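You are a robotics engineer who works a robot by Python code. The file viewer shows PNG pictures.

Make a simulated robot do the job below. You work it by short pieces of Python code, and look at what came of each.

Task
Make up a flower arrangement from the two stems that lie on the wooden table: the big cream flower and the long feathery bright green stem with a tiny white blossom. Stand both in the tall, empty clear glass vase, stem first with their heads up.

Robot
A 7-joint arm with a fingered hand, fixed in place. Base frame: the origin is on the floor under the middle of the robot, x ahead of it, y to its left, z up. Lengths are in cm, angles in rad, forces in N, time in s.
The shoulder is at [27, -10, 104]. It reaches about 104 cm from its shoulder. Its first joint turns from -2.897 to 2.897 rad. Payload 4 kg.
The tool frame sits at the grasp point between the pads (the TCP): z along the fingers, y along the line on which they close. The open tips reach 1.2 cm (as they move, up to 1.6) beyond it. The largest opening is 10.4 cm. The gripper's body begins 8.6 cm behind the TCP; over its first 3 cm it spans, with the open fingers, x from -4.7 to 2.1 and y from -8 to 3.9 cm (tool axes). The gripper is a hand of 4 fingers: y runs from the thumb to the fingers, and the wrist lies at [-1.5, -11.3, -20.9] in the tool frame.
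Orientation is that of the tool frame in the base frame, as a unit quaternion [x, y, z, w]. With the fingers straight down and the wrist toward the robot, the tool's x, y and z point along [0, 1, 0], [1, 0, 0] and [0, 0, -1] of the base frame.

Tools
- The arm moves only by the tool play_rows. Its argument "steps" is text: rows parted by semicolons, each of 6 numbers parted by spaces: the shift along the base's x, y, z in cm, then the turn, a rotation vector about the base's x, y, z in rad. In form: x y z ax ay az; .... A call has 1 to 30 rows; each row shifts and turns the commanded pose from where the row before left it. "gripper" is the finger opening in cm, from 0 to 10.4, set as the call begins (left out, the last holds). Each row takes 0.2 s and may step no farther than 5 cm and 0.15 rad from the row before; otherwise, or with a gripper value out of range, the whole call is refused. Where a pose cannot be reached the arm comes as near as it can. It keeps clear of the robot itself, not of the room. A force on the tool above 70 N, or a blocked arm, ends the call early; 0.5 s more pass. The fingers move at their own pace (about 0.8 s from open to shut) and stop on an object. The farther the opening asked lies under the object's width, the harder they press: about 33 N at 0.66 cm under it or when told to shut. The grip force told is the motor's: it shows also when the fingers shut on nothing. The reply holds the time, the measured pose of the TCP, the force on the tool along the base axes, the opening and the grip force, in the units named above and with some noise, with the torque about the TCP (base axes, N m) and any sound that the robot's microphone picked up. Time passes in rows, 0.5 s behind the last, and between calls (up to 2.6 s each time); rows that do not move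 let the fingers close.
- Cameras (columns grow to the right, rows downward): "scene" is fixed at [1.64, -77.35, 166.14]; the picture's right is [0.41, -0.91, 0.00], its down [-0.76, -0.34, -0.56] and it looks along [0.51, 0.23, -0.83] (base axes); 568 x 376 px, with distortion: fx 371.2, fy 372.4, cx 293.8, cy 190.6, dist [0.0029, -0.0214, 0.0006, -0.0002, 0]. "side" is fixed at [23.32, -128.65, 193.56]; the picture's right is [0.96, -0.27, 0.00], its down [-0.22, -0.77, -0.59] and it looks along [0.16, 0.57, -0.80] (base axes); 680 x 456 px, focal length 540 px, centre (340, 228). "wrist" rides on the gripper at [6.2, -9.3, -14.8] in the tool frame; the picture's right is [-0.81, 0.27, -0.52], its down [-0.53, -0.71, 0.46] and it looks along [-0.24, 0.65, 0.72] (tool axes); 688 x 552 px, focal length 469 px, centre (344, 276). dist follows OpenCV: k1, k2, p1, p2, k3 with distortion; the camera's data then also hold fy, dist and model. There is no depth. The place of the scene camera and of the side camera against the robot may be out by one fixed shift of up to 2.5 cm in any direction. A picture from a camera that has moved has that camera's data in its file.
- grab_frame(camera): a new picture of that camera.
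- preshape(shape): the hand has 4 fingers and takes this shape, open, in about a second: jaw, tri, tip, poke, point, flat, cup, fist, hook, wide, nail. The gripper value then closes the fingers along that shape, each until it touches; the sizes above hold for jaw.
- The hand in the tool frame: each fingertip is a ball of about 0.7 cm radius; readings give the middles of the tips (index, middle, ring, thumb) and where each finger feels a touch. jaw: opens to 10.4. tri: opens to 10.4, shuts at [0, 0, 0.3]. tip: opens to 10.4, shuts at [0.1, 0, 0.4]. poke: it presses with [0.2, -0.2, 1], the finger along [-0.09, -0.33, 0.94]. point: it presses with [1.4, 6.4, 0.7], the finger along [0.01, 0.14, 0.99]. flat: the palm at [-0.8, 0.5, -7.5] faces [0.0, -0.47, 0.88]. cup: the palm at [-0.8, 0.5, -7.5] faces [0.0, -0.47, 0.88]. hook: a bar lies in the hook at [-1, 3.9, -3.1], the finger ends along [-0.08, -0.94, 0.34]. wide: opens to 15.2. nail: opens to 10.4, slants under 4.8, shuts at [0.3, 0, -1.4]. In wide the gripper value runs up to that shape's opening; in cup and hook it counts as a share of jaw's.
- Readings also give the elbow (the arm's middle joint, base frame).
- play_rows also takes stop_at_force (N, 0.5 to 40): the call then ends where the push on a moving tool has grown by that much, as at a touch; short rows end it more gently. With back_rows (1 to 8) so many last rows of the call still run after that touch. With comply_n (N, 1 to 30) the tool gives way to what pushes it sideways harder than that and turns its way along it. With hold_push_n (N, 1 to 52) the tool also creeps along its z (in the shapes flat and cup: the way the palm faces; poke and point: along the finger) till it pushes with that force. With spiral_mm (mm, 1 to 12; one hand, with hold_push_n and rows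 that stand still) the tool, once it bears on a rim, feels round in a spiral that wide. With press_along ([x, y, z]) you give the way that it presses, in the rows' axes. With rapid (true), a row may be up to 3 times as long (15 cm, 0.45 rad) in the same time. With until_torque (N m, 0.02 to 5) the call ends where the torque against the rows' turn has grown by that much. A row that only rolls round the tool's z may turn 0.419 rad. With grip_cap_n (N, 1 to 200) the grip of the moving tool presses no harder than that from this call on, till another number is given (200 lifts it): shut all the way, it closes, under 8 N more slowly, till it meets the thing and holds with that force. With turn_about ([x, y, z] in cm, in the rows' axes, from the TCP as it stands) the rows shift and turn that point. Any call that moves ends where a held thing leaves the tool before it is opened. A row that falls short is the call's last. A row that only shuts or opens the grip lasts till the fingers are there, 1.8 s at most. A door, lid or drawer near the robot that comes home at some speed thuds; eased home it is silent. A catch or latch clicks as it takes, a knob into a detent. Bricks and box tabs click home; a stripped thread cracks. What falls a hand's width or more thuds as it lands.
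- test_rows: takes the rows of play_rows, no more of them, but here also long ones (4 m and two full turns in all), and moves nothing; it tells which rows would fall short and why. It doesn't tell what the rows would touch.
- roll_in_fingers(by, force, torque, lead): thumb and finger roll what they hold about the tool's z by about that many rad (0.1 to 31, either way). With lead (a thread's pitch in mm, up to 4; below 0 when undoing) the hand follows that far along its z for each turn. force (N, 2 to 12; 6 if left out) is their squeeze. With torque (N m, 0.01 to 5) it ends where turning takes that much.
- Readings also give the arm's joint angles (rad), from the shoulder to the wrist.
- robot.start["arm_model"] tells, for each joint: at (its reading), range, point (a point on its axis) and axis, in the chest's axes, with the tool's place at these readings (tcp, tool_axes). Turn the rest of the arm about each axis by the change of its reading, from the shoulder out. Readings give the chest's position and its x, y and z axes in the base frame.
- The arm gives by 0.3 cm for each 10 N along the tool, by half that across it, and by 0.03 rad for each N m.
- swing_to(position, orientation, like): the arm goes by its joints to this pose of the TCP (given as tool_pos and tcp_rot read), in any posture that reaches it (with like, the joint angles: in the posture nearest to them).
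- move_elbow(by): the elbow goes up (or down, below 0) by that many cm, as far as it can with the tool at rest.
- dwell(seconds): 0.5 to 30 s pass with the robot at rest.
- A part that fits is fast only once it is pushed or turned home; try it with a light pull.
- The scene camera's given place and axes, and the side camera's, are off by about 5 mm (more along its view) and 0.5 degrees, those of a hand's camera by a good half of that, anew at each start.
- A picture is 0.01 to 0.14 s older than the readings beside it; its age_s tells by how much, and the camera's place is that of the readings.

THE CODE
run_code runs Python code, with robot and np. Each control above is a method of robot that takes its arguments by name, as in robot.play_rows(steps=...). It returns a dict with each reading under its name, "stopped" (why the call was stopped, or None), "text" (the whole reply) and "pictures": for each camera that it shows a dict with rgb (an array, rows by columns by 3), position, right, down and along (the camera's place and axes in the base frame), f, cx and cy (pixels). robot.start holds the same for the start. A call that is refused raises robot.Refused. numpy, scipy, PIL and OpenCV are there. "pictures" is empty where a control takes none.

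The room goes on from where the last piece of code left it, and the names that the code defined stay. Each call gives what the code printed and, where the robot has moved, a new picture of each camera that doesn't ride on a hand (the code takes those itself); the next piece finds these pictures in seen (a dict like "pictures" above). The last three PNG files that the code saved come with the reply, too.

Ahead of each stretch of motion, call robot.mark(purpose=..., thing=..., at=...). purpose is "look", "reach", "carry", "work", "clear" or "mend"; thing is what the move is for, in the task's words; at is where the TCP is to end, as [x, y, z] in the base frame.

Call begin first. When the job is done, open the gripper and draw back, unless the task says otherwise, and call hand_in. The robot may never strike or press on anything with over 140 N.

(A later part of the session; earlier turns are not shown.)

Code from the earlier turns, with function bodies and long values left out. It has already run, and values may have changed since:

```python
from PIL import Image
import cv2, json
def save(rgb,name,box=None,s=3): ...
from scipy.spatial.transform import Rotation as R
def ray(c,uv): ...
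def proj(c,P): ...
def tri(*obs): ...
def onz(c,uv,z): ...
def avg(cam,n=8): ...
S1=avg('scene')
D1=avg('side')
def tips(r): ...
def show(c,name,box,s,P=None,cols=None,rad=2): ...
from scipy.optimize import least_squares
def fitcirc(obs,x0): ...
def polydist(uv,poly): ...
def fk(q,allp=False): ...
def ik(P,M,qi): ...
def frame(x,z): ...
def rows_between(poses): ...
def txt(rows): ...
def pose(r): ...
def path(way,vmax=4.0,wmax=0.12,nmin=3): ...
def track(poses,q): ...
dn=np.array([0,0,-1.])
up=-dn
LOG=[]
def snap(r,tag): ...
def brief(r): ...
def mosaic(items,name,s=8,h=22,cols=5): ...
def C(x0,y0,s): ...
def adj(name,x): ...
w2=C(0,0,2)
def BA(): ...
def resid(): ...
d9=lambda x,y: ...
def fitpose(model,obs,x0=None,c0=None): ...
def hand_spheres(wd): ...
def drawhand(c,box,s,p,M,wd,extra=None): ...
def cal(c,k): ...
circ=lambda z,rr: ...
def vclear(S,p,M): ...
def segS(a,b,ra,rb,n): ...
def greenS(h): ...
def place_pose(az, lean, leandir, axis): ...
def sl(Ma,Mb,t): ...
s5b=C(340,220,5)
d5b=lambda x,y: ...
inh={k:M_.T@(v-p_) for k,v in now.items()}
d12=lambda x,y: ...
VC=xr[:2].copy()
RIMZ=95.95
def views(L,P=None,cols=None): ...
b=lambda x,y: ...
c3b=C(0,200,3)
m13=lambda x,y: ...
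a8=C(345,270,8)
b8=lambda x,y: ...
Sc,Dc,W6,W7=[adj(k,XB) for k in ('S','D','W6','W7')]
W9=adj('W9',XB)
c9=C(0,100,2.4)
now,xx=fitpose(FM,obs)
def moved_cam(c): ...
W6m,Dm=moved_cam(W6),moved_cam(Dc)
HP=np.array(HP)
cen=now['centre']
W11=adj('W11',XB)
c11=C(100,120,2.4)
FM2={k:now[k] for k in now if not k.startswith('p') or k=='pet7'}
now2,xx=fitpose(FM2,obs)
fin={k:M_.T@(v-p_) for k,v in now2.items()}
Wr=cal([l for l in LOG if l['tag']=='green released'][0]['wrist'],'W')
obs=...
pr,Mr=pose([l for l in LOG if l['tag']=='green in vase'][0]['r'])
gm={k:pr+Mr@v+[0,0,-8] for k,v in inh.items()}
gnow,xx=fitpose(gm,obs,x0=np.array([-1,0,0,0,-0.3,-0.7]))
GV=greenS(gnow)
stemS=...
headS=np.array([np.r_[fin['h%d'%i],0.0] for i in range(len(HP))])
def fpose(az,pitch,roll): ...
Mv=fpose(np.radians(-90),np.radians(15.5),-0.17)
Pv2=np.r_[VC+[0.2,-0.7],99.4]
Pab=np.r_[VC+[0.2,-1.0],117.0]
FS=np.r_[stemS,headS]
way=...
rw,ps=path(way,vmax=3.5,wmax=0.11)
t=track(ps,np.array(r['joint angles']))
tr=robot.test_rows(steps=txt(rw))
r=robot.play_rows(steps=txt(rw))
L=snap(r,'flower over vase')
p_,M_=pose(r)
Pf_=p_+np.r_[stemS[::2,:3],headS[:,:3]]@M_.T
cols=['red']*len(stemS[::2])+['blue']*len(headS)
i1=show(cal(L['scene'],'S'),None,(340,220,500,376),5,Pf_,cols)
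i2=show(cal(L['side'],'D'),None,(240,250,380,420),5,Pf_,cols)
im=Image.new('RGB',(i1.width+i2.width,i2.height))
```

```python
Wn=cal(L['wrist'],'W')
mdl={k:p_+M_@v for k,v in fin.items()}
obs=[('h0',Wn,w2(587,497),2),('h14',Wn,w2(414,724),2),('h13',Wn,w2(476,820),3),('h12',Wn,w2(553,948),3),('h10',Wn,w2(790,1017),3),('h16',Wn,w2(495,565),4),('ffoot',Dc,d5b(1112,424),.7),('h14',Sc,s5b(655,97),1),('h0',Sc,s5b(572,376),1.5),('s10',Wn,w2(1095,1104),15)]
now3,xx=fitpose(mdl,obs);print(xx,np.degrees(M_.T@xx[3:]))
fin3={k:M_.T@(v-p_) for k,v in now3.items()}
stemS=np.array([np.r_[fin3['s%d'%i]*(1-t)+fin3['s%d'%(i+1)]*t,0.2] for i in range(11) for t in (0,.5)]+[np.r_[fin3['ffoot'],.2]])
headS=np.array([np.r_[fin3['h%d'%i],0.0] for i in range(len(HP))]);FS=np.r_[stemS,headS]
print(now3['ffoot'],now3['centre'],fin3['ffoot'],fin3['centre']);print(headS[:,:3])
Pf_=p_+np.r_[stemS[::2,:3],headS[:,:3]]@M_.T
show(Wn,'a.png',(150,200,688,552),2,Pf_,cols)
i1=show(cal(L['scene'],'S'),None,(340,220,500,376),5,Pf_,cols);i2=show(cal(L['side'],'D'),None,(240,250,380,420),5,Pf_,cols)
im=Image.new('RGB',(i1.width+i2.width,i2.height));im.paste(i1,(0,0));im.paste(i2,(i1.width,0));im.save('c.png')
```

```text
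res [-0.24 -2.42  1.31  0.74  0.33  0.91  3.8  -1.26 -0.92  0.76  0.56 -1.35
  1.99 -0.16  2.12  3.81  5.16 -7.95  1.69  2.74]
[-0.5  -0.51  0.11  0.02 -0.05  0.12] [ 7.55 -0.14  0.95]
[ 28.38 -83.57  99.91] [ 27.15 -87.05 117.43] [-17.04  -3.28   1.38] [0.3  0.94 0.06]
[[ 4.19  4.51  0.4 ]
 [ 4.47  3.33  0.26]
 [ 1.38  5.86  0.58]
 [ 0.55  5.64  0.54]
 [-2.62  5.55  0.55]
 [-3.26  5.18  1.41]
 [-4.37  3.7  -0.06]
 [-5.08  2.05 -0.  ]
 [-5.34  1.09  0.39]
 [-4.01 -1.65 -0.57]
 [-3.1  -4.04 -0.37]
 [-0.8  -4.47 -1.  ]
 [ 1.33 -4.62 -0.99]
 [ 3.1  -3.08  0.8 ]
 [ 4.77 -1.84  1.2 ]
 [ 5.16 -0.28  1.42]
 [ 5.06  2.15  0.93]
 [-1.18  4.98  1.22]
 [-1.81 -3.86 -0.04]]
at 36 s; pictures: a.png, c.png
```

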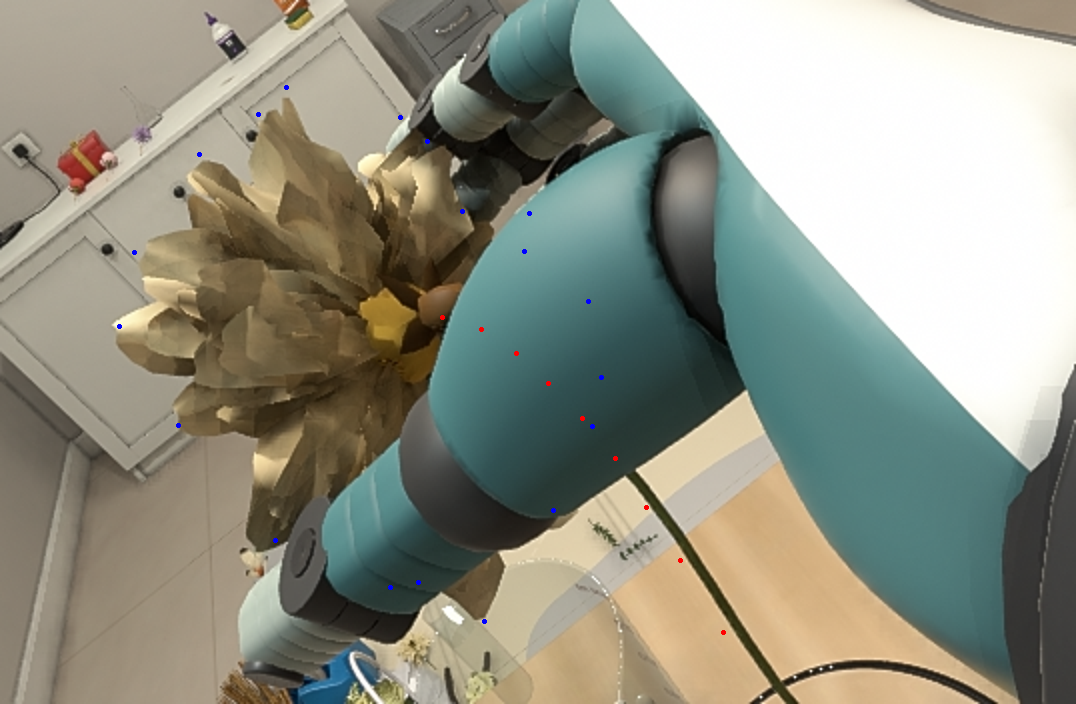

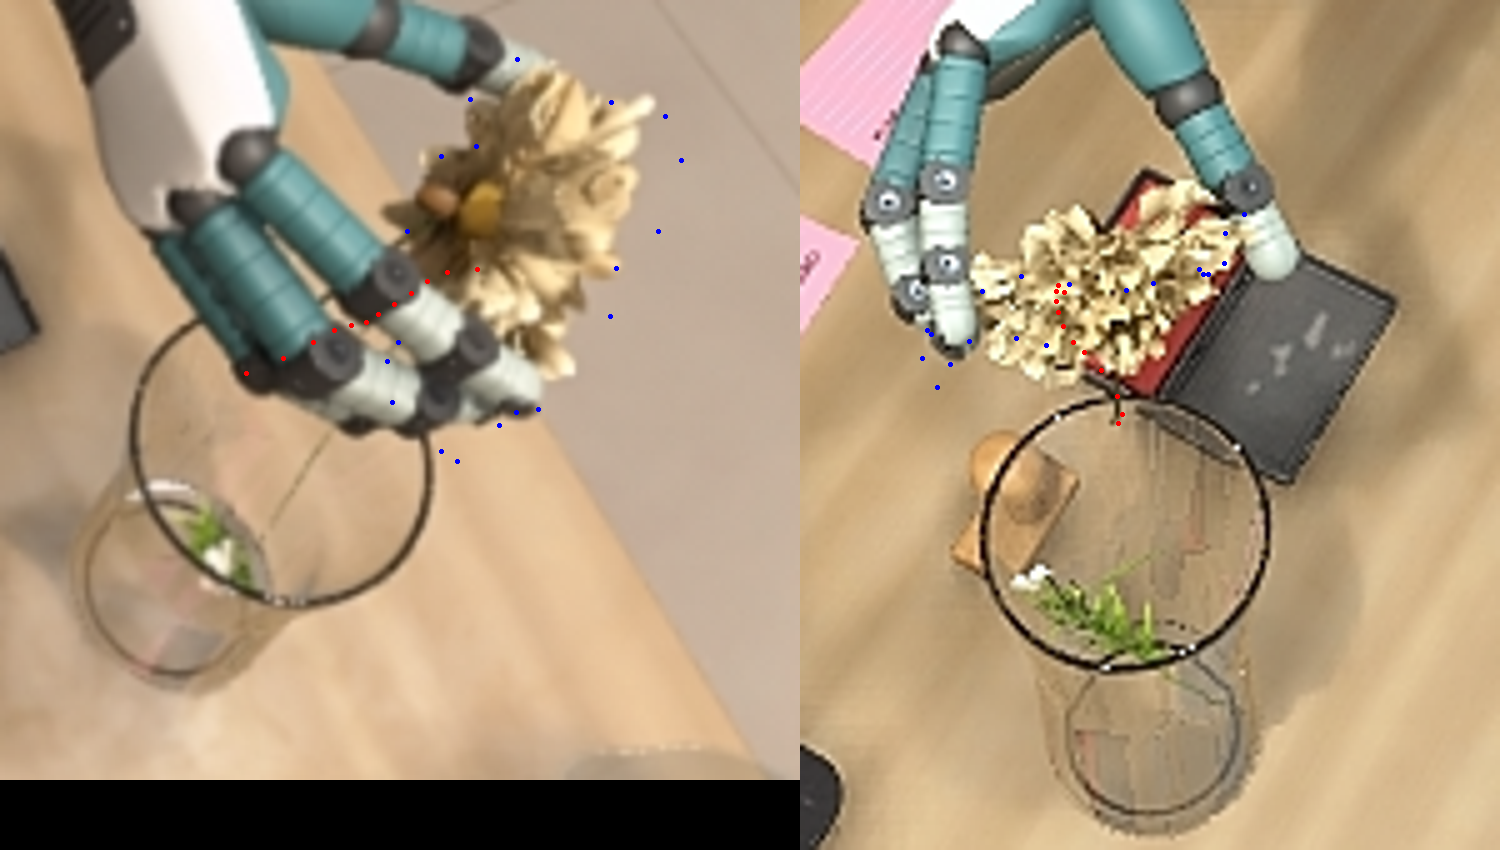

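```python
bulb,e=tri((W6m,c3b(548,556)),(W9,c9(451,388)));print(bulb,e,cen)
# bulb into the in-hand model
import itertools
keys=['sep1','sep2','sep3','ffoot','h0','h10']
A_=np.array([FM2[k] for k in keys]);B_=np.array([mdl[k] for k in keys])
Rr,_=R.align_vectors(B_-B_.mean(0),A_-A_.mean(0));mdl['bulb']=Rr.apply(bulb-A_.mean(0))+B_.mean(0)
obs=[('h0',Wn,w2(587,497),2),('h14',Wn,w2(414,724),2),('h13',Wn,w2(476,820),3),('h12',Wn,w2(553,948),5),('h10',Wn,w2(790,1017),3),('ffoot',Dc,d5b(1112,424),.7),('h14',Sc,s5b(655,97),1),('bulb',Sc,s5b(437,199),.7),('bulb',Wn,w2(742,706),3)]
cc=np.mean(list(mdl.values()),0)
def tf(x,P): return R.from_rotvec(x[3:]).apply(P-cc)+cc+x[:3]
SL=np.array([mdl['s%d'%i] for i in range(12)])
def f(x):
    res=[(proj(c,tf(x,mdl[k]))[0]-uv)/sg for k,c,uv,sg in obs]
    pl=proj(Wn,tf(x,SL))
    res.append([polydist(w2(*q),pl)/1.5 for q in [(932,875),(985,942),(1040,1025),(1090,1098)]])
    return np.concatenate(res)
s=least_squares(f,np.zeros(6),loss='soft_l1');print(s.fun,s.x,np.degrees(M_.T@s.x[3:]))
now3={k:tf(s.x,v) for k,v in mdl.items()}
fin3={k:M_.T@(v-p_) for k,v in now3.items()}
stemS=np.array([np.r_[fin3['s%d'%i]*(1-t)+fin3['s%d'%(i+1)]*t,0.2] for i in range(11) for t in (0,.5)]+[np.r_[fin3['ffoot'],.2]])
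headS=np.array([np.r_[fin3['h%d'%i],0.0] for i in range(len(HP))]);FS=np.r_[stemS,headS]
print(now3['ffoot'],now3['centre'],fin3['ffoot'],fin3['centre']);print(headS[:,:3])
Pf_=p_+np.r_[stemS[::2,:3],headS[:,:3]]@M_.T
show(Wn,'a.png',(150,200,688,552),2,Pf_,cols)
i1=show(cal(L['scene'],'S'),None,(340,220,500,376),5,Pf_,cols);i2=show(cal(L['side'],'D'),None,(240,250,380,420),5,Pf_,cols)
im=Image.new('RGB',(i1.width+i2.width,i2.height));im.paste(i1,(0,0));im.paste(i2,(i1.width,0));im.save('c.png')
```

```text
[ 58.82 -64.28  77.9 ] [0.03, 0.03] [ 59.14 -63.89  77.  ]
[ 0.2  -7.62 -0.2   0.3  -0.36  1.39  1.87  0.7  -0.25  1.63 -0.75 -2.44
 -0.25 -0.02  4.59  8.59  0.53 -4.03  3.01  0.32  0.99  1.72] [-0.34  0.04  0.47  0.01 -0.01  0.06] [ 3.52 -0.02 -0.46]
[ 28.09 -83.29 100.18] [ 27.41 -86.45 117.79] [-16.9   -2.97   1.04] [ 0.53  0.72 -0.62]
[[ 4.5   4.2  -0.54]
 [ 4.76  3.01 -0.59]
 [ 1.73  5.63 -0.44]
 [ 0.9   5.43 -0.47]
 [-2.27  5.43 -0.44]
 [-2.92  5.13  0.44]
 [-4.07  3.58 -0.91]
 [-4.82  1.95 -0.74]
 [-5.1   1.03 -0.28]
 [-3.84 -1.8  -1.05]
 [-2.99 -4.2  -0.69]
 [-0.71 -4.73 -1.29]
 [ 1.42 -4.92 -1.27]
 [ 3.23 -3.3   0.4 ]
 [ 4.93 -2.08  0.71]
 [ 5.37 -0.52  0.81]
 [ 5.32  1.87  0.16]
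 [-0.84  4.87  0.26]
 [-1.7  -4.02 -0.38]]
at 36 s; pictures: a.png, c.png
```

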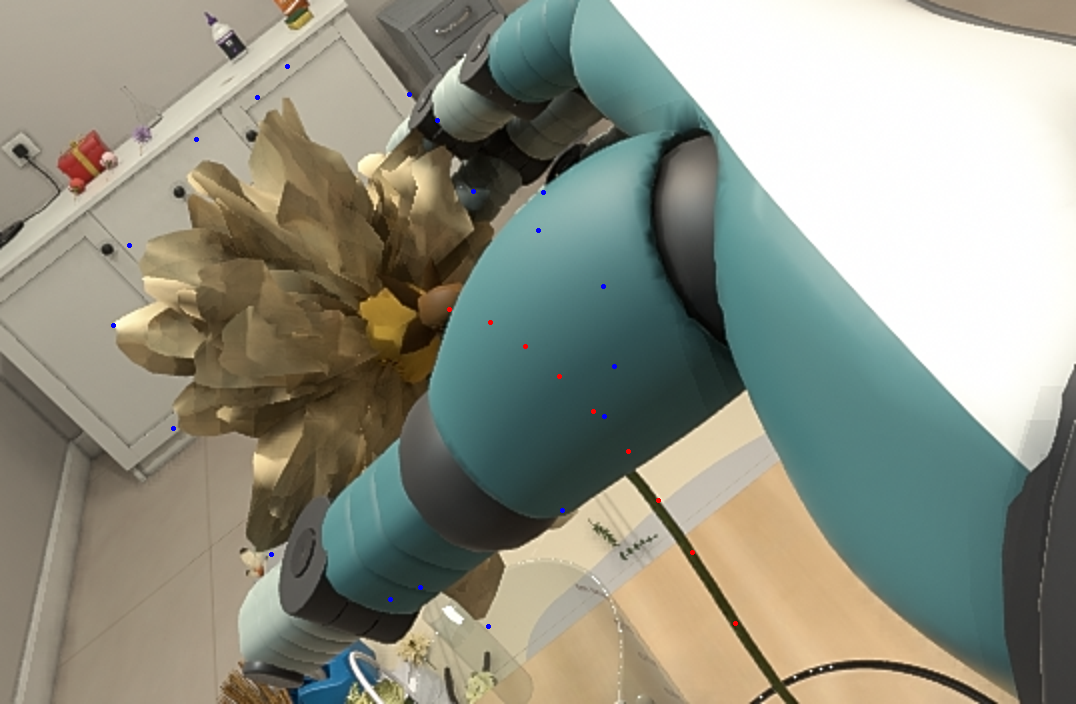

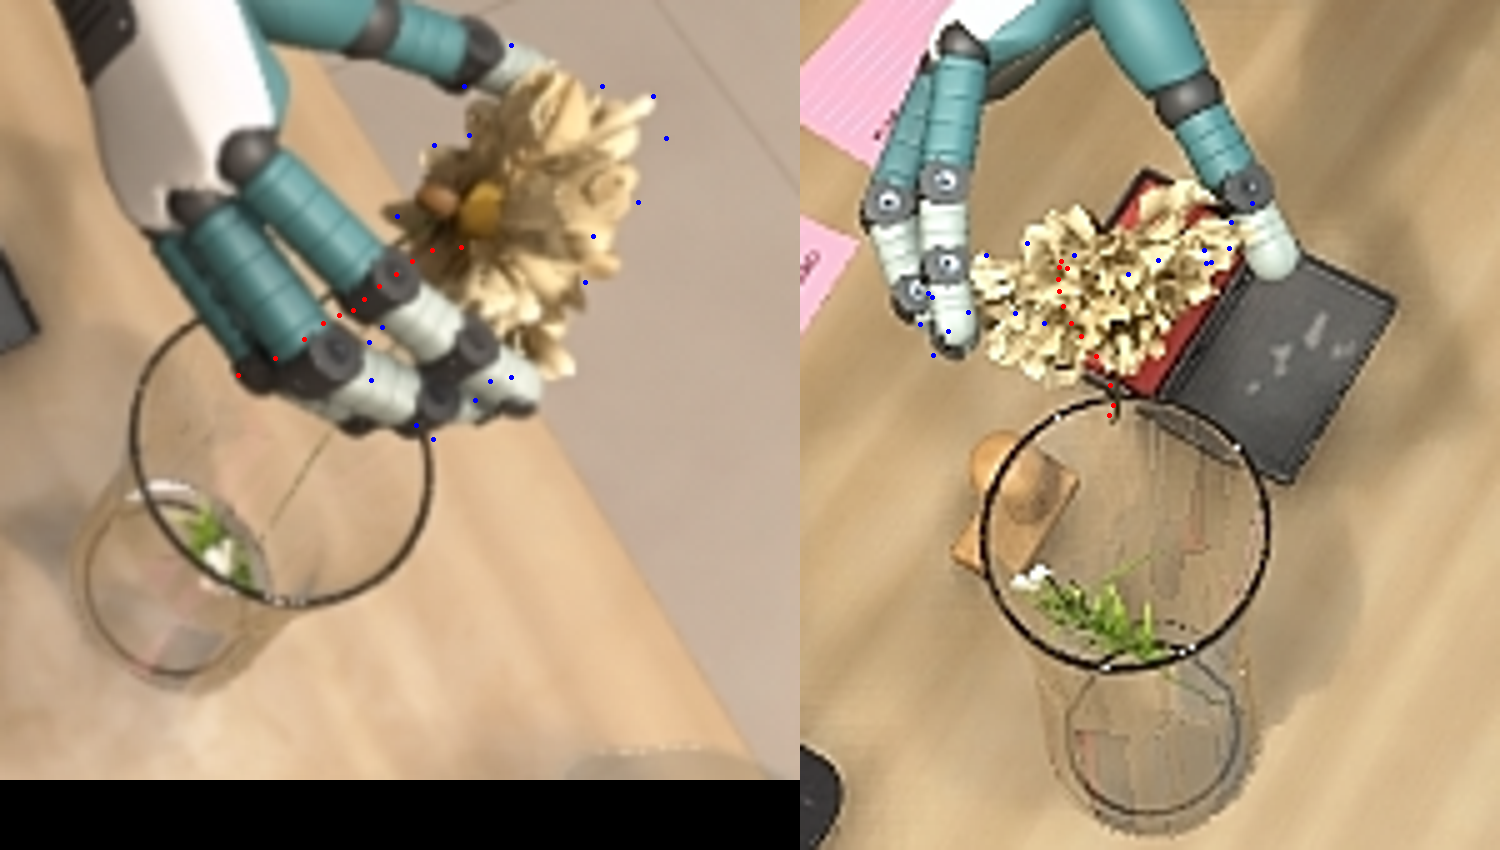

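```python
Pv2=np.r_[VC+[0.35,-0.8],99.5]
print(Pv2+M_@fin3['ffoot'],[vclear(hand_spheres(k),Pv2,M_).min().round(2) for k in (8.5,9,10,12.5)],vclear(stemS,Pv2,M_).min())
rw,ps=path([(p_,M_),(Pv2,M_)],vmax=2.0)
robot.mark(purpose='carry',thing='big cream flower',at=np.round(Pv2,1).tolist())
r=robot.play_rows(steps=txt(rw),grip_cap_n=3);brief(r)
L=snap(r,'flower in vase');p_,M_=pose(r)
views(L,circ(RIMZ,5.36))
```

```text
[ 28.29 -83.04  82.68] [np.float64(0.85), np.float64(0.86), np.float64(0.99), np.float64(1.72)] 0.862862966501545
time: 38.1
tool_pos: [28.2, -86.74, 99.6]
tcp_rot: [0.608, -0.514, 0.389, 0.464]
contact_force: [-0.7, -0.2, -0.1]
torque: [0.0, 0.0, -0.01]
gripper_width: 8.91
grasp_force: 3.0
shape: wide
fingertips: [[0.62, 4.83, 0.44], [-1.11, 4.56, 0.48], [-2.82, 4.42, 0.08], [0.01, -5.49, 0.31]]
touch: [-, [-0.96, 3.95, 0.45], -, [0.09, -4.63, -0.09]]
joint angles: [0.552, 1.433, -1.398, 1.773, 0.646, -0.122, 2.084]
elbow: [60.7, -35.63, 109.05]
joints allow a turn about the tool's z of: [6.283, -6.283]
chest position: [27.15, -0.27, 103.94]
chest axes: [[1.0, 0.0, -0.0017], [0.0, 1.0, 0.0023], [0.0017, -0.0023, 1.0]]
at 38 s; pictures: scene, side, a.png, c.png
```

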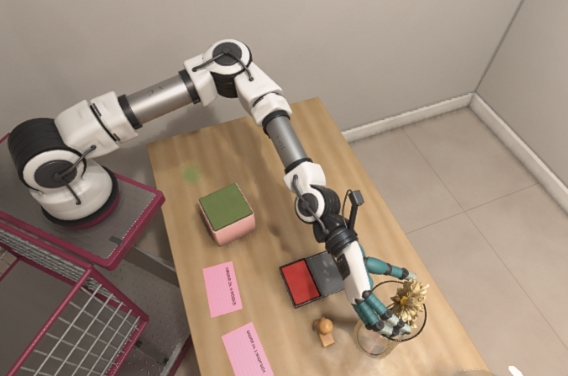

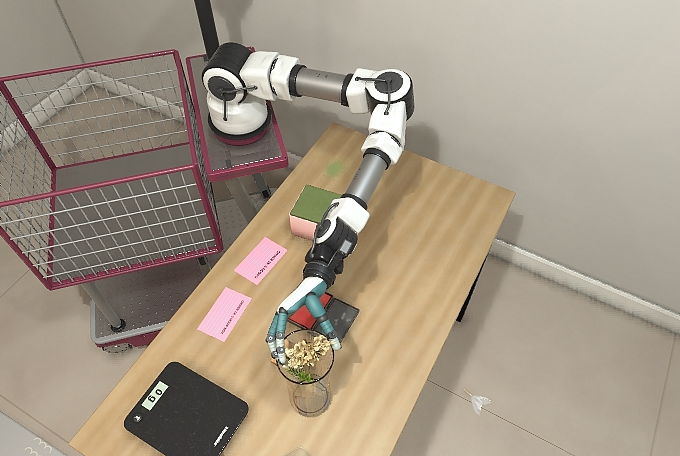

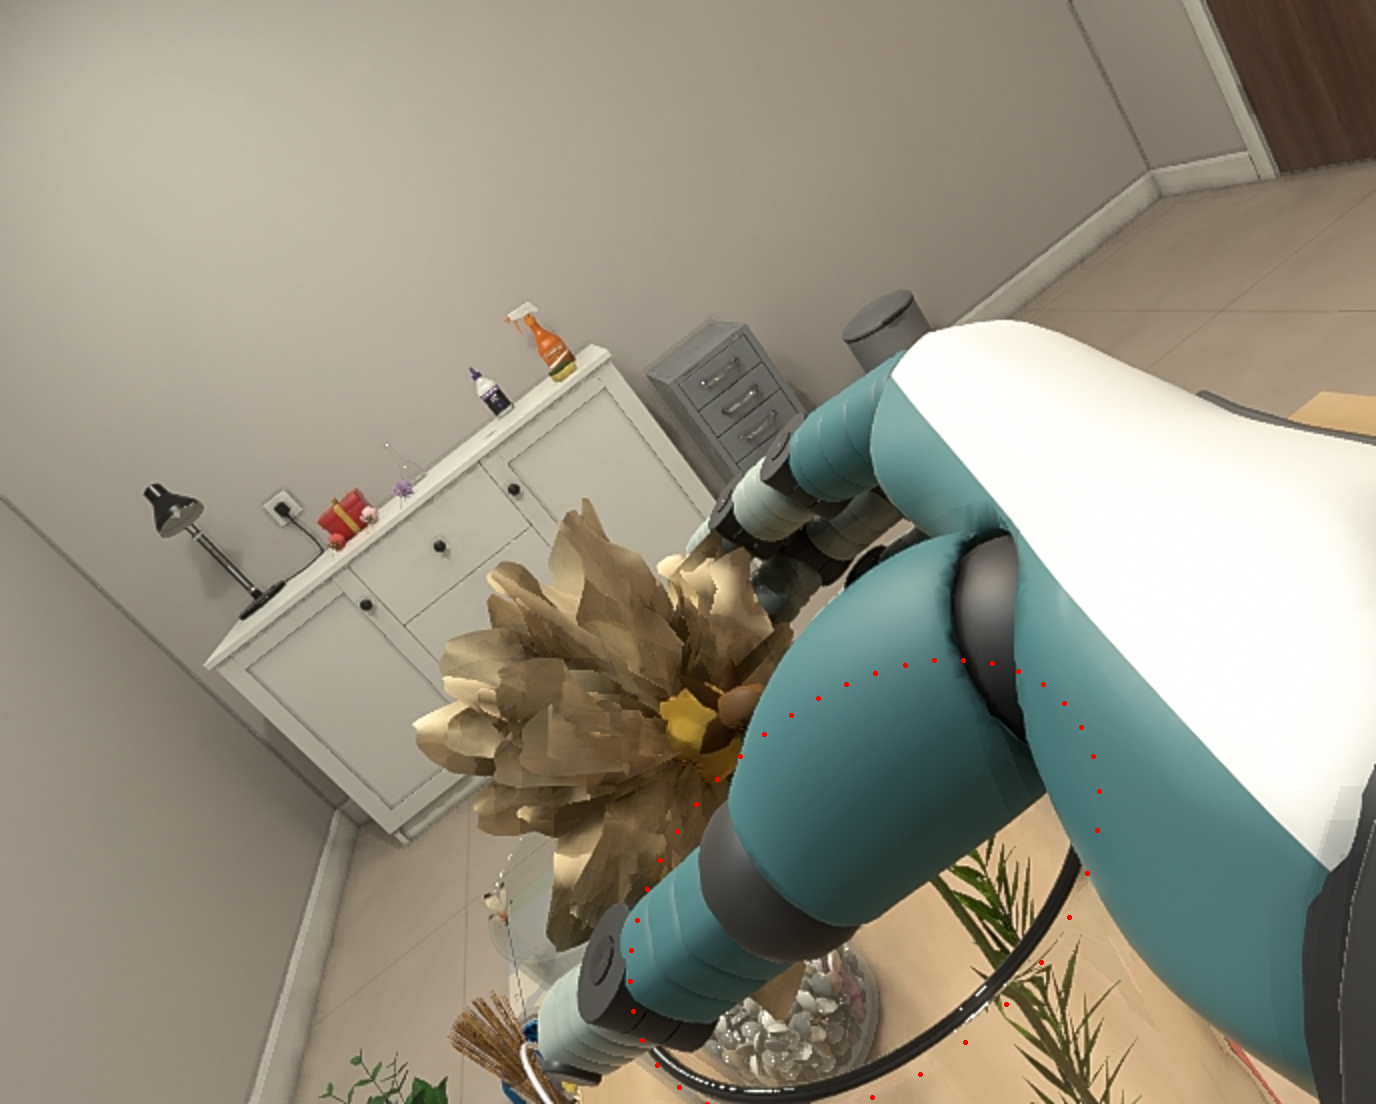

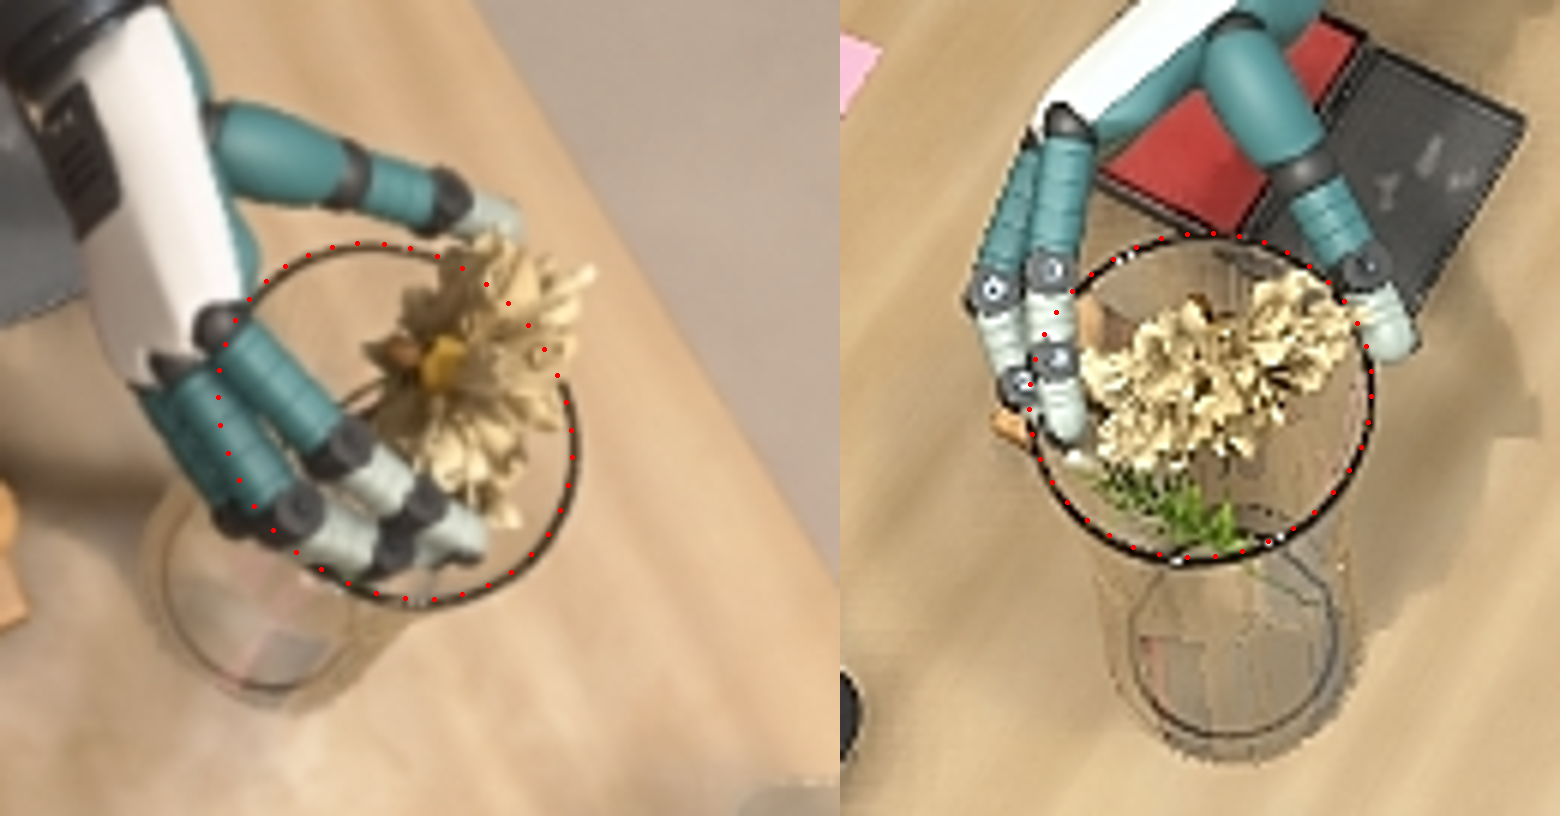

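```python
robot.mark(purpose='clear',thing='big cream flower',at=np.round(p_,1).tolist())
r=robot.play_rows(steps='0 0 0 0 0 0; 0 0 0 0 0 0; 0 0 0 0 0 0',gripper=13.5);brief(r)
L=snap(r,'flower released');p_,M_=pose(r)
views(L)
```

```text
time: 40.0
tool_pos: [28.2, -86.73, 99.64]
tcp_rot: [0.608, -0.514, 0.389, 0.464]
contact_force: [-0.7, 1.0, -0.1]
mean force: [-0.07, 0.02, 0.06]
torque: [0.0, 0.01, 0.02]
gripper_width: 13.53
grasp_force: 0.1
shape: wide
fingertips: [[0.6, 7.34, -0.66], [-1.12, 7.43, -0.58], [-2.86, 7.45, -0.95], [0.0, -7.54, -0.87]]
joint angles: [0.552, 1.431, -1.398, 1.773, 0.646, -0.122, 2.082]
elbow: [60.66, -35.31, 109.31]
joints allow a turn about the tool's z of: [6.283, -6.283]
chest position: [27.15, -0.26, 103.94]
chest axes: [[1.0, 0.0, -0.0016], [0.0, 1.0, 0.0023], [0.0016, -0.0023, 1.0]]
at 40 s; pictures: scene, side, a.png, c.png
```

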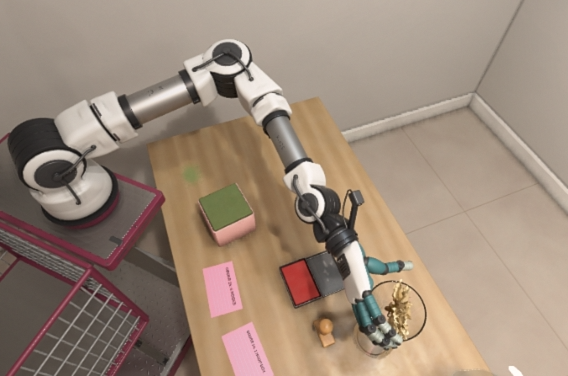

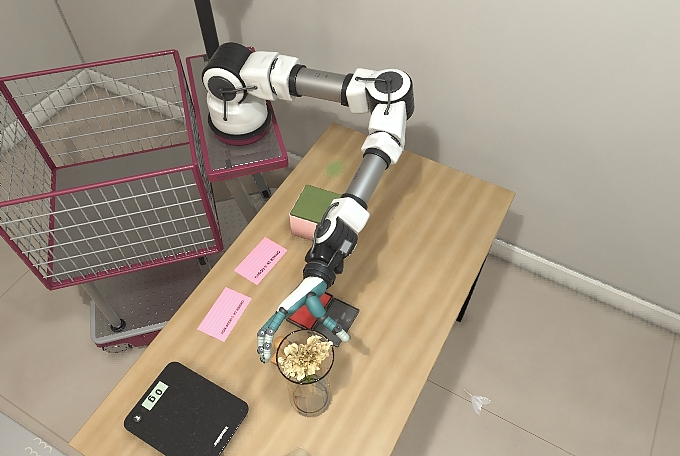

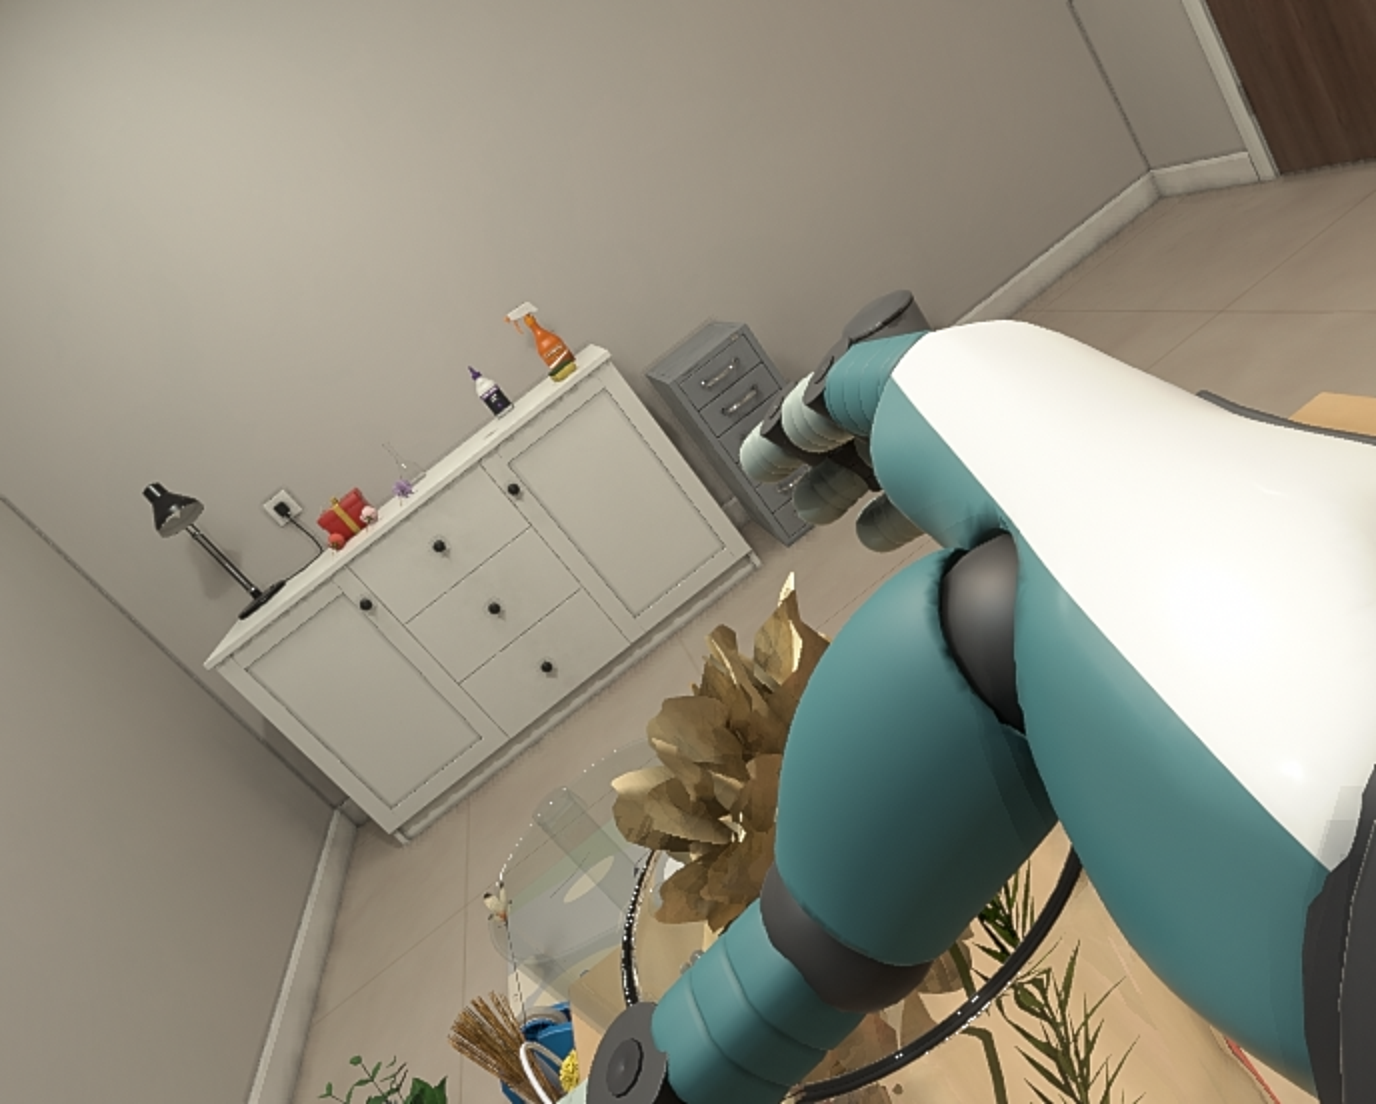

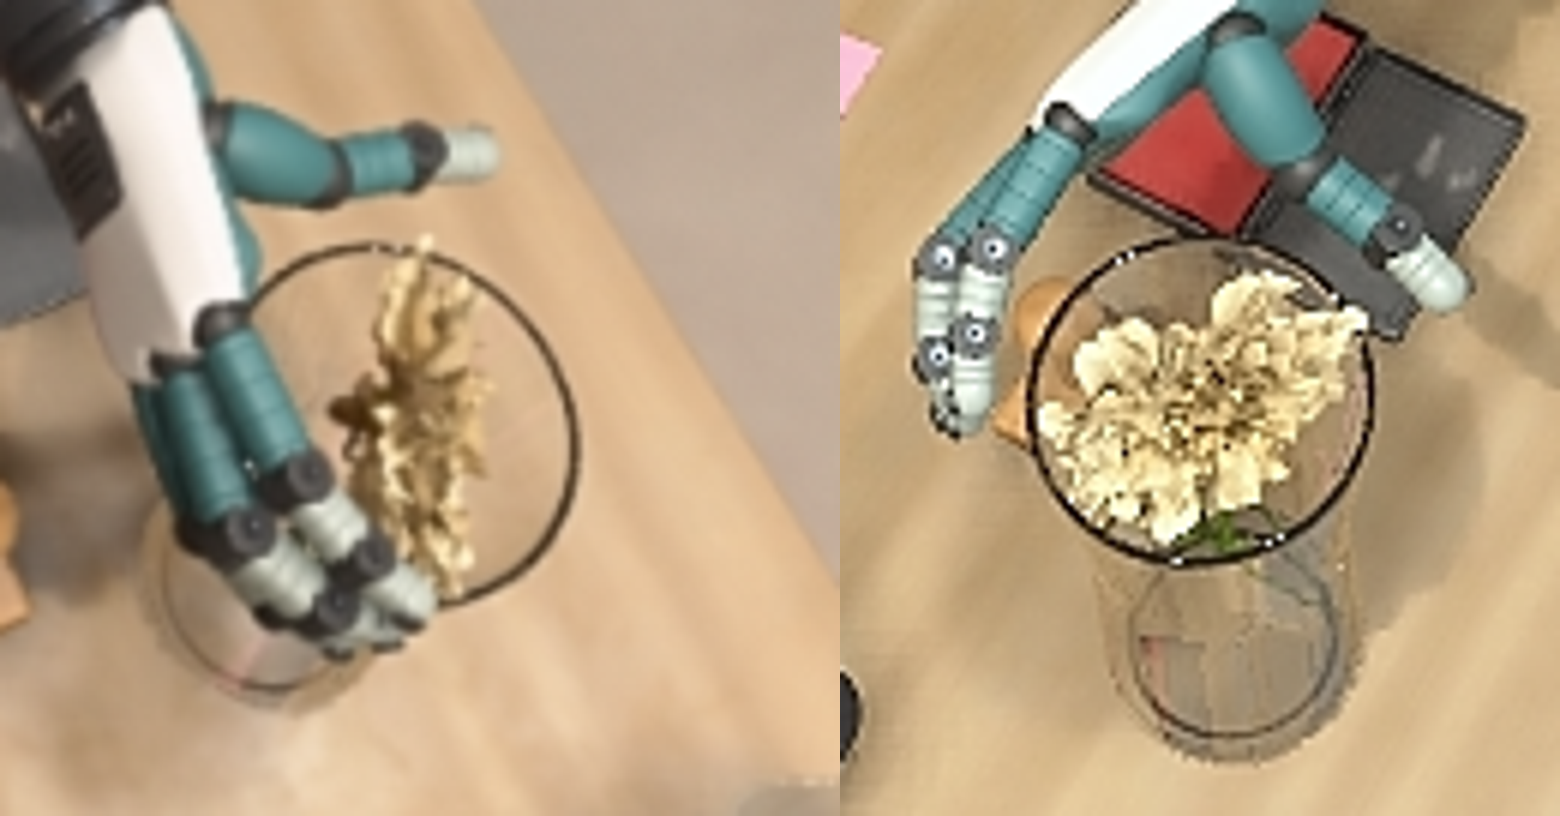

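```python
Pe=p_+[-2,20,8.5]
rw,ps=path([(p_,M_),(p_+[0,4.5,3.0],M_),(Pe,M_)],vmax=3.0)
print([round(float(vclear(hand_spheres(13.5),p,M).min()),1) for p,M in ps])
tr=robot.test_rows(steps=txt(rw));print(tr['text'])
assert 'every row is in reach' in tr['text']
robot.mark(purpose='clear',thing='big cream flower',at=np.round(Pe,1).tolist())
r=robot.play_rows(steps=txt(rw));brief(r)
L=snap(r,'clear');views(L)
```

```text
[1.9, 2.7, 3.8, 5.7, 7.8, 10.0, 12.4, 14.8, 16.5, 17.3]
every row is in reach
fingertips at the last pose, as now bent (base frame): [[19.1, -66.5, 109.9], [18.7, -66.2, 108.3], [18.4, -65.4, 106.8], [33.7, -65.6, 107.0]]
time: 42.3
tool_pos: [26.31, -66.83, 107.98]
tcp_rot: [0.608, -0.514, 0.389, 0.464]
contact_force: [0.2, -0.3, 0.3]
torque: [0.01, -0.01, -0.01]
gripper_width: 13.53
grasp_force: 0.1
shape: wide
fingertips: [[0.6, 7.34, -0.66], [-1.12, 7.43, -0.58], [-2.86, 7.45, -0.95], [0.0, -7.54, -0.87]]
joint angles: [0.202, 1.08, -1.499, 2.377, 0.44, -0.393, 2.025]
elbow: [63.02, -21.58, 123.57]
joints allow a turn about the tool's z of: [4.538, -2.443]
chest position: [27.15, -0.2, 103.94]
chest axes: [[1.0, 0.0, -0.0016], [0.0, 1.0, 0.0016], [0.0016, -0.0016, 1.0]]
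at 42 s; pictures: scene, side, a.png, c.png
```

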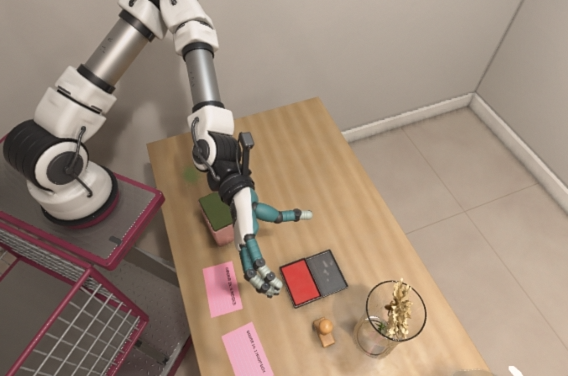

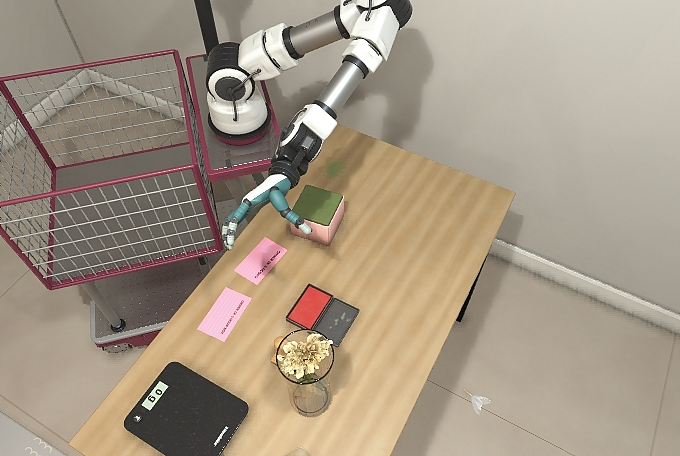

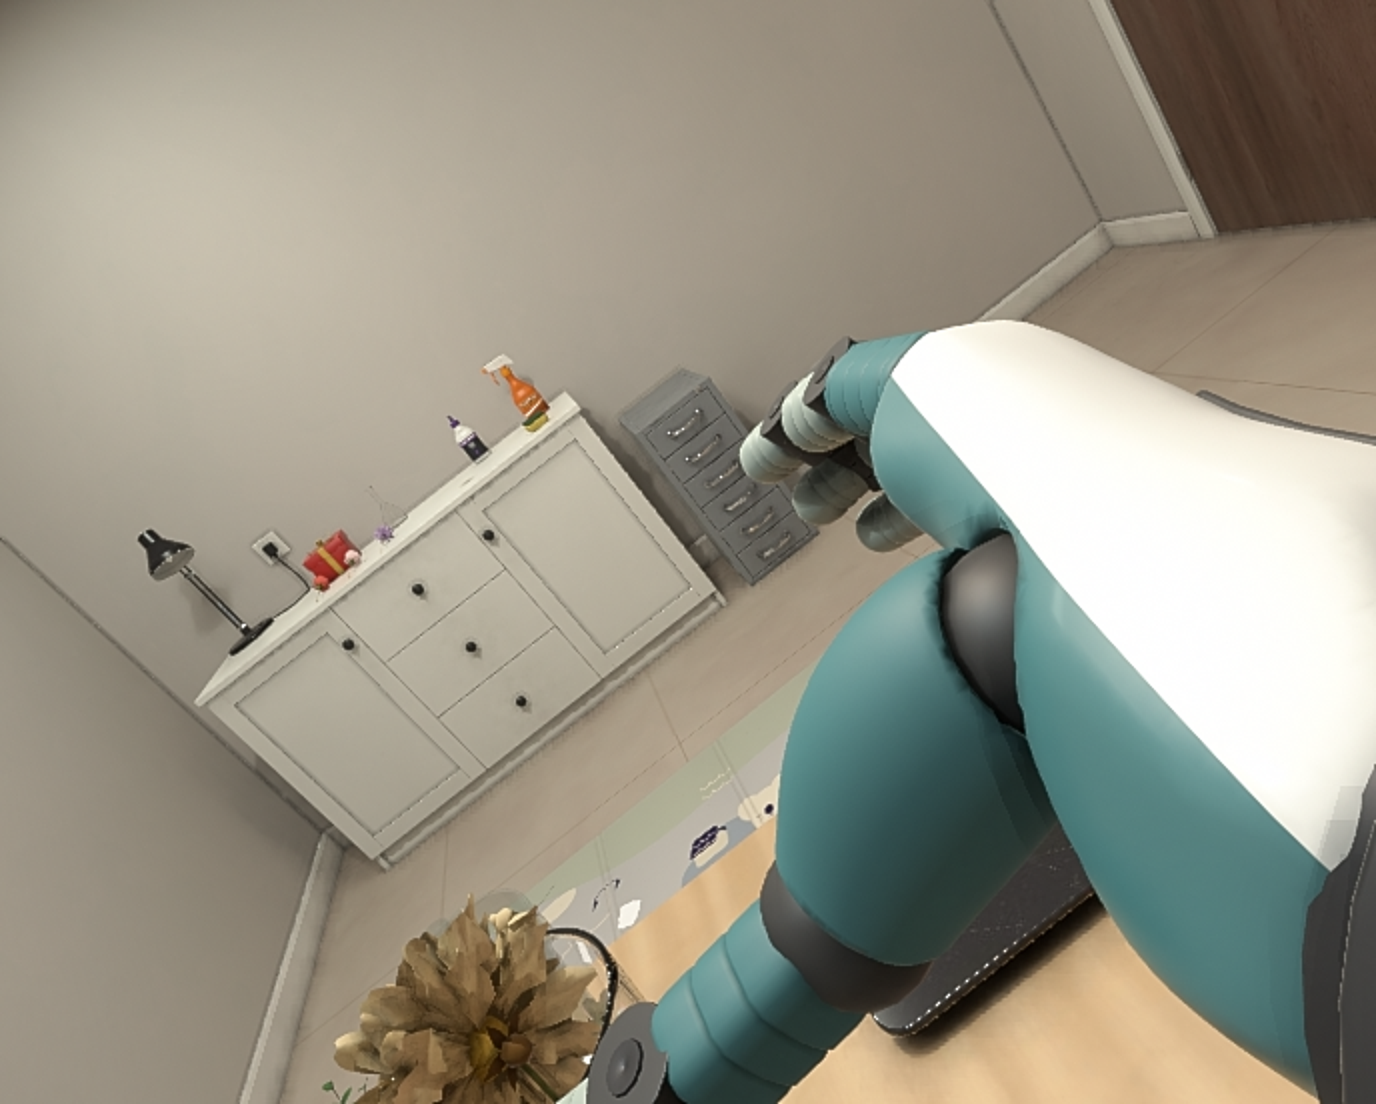

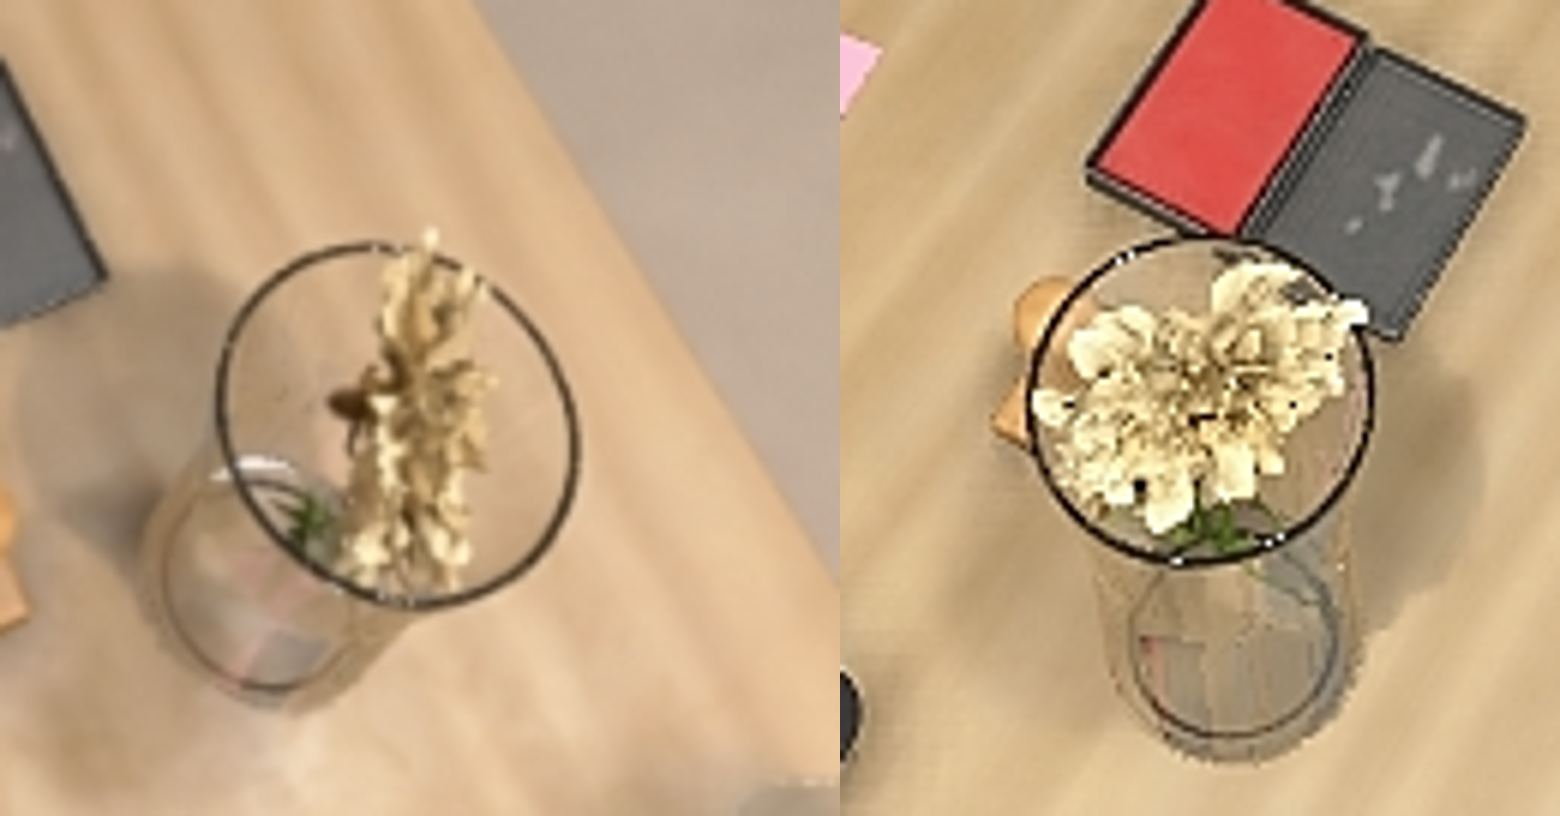

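```python
La=L
r=robot.dwell(seconds=3);Lb=snap(r,'rest')
def flow(a,b,box):
    x0,y0,x1,y1=box
    g=lambda c:cv2.cvtColor(np.clip(c['rgb'],0,255).astype(np.uint8),cv2.COLOR_RGB2GRAY)[y0:y1,x0:x1].astype(np.float32)
    return np.round(cv2.phaseCorrelate(g(a),g(b))[0],2)
print('flower shift px',flow(La['side'],Lb['side'],(285,335,328,378)),flow(La['scene'],Lb['scene'],(384,284,416,336)),flow(La['wrist'],Lb['wrist'],(190,470,280,550)))
for n,bx in dict(pad=(284,282,360,322),box=(288,184,346,200),scale=(125,360,250,455),card=(196,286,254,342),vasefoot=(285,388,335,420)).items(): print(n,flow(D1,Lb['side'],bx))
print('stamp',flow(S1,Lb['scene'],(308,312,340,352)))
print('calyx',tri((Sc,C(330,240,6)(342,405)),(cal(La['wrist'],'W'),w2(516,1050))))
show(Lb['wrist'],'a.png',(150,420,350,552),6)
i1=show(Lb['scene'],None,(345,265,435,370),8);i2=show(Lb['side'],None,(260,320,350,425),8)
im=Image.new('RGB',(i1.width+i2.width,i2.height));im.paste(i1,(0,0));im.paste(i2,(i1.width,0));im.save('c.png')
```

```text
flower shift px [0.47 0.32] [ 0.19 -0.14] [-0.43 -1.02]
pad [0.01 0.03]
box [-0.15 -0.24]
scale [ 0.5 -0. ]
card [0.01 0.01]
vasefoot [ 0.02 -0.05]
stamp [0.01 0.01]
calyx (array([ 27.37, -84.24,  96.57]), [0.11, 0.11])
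at 45 s; pictures: scene, side, a.png, c.png
```

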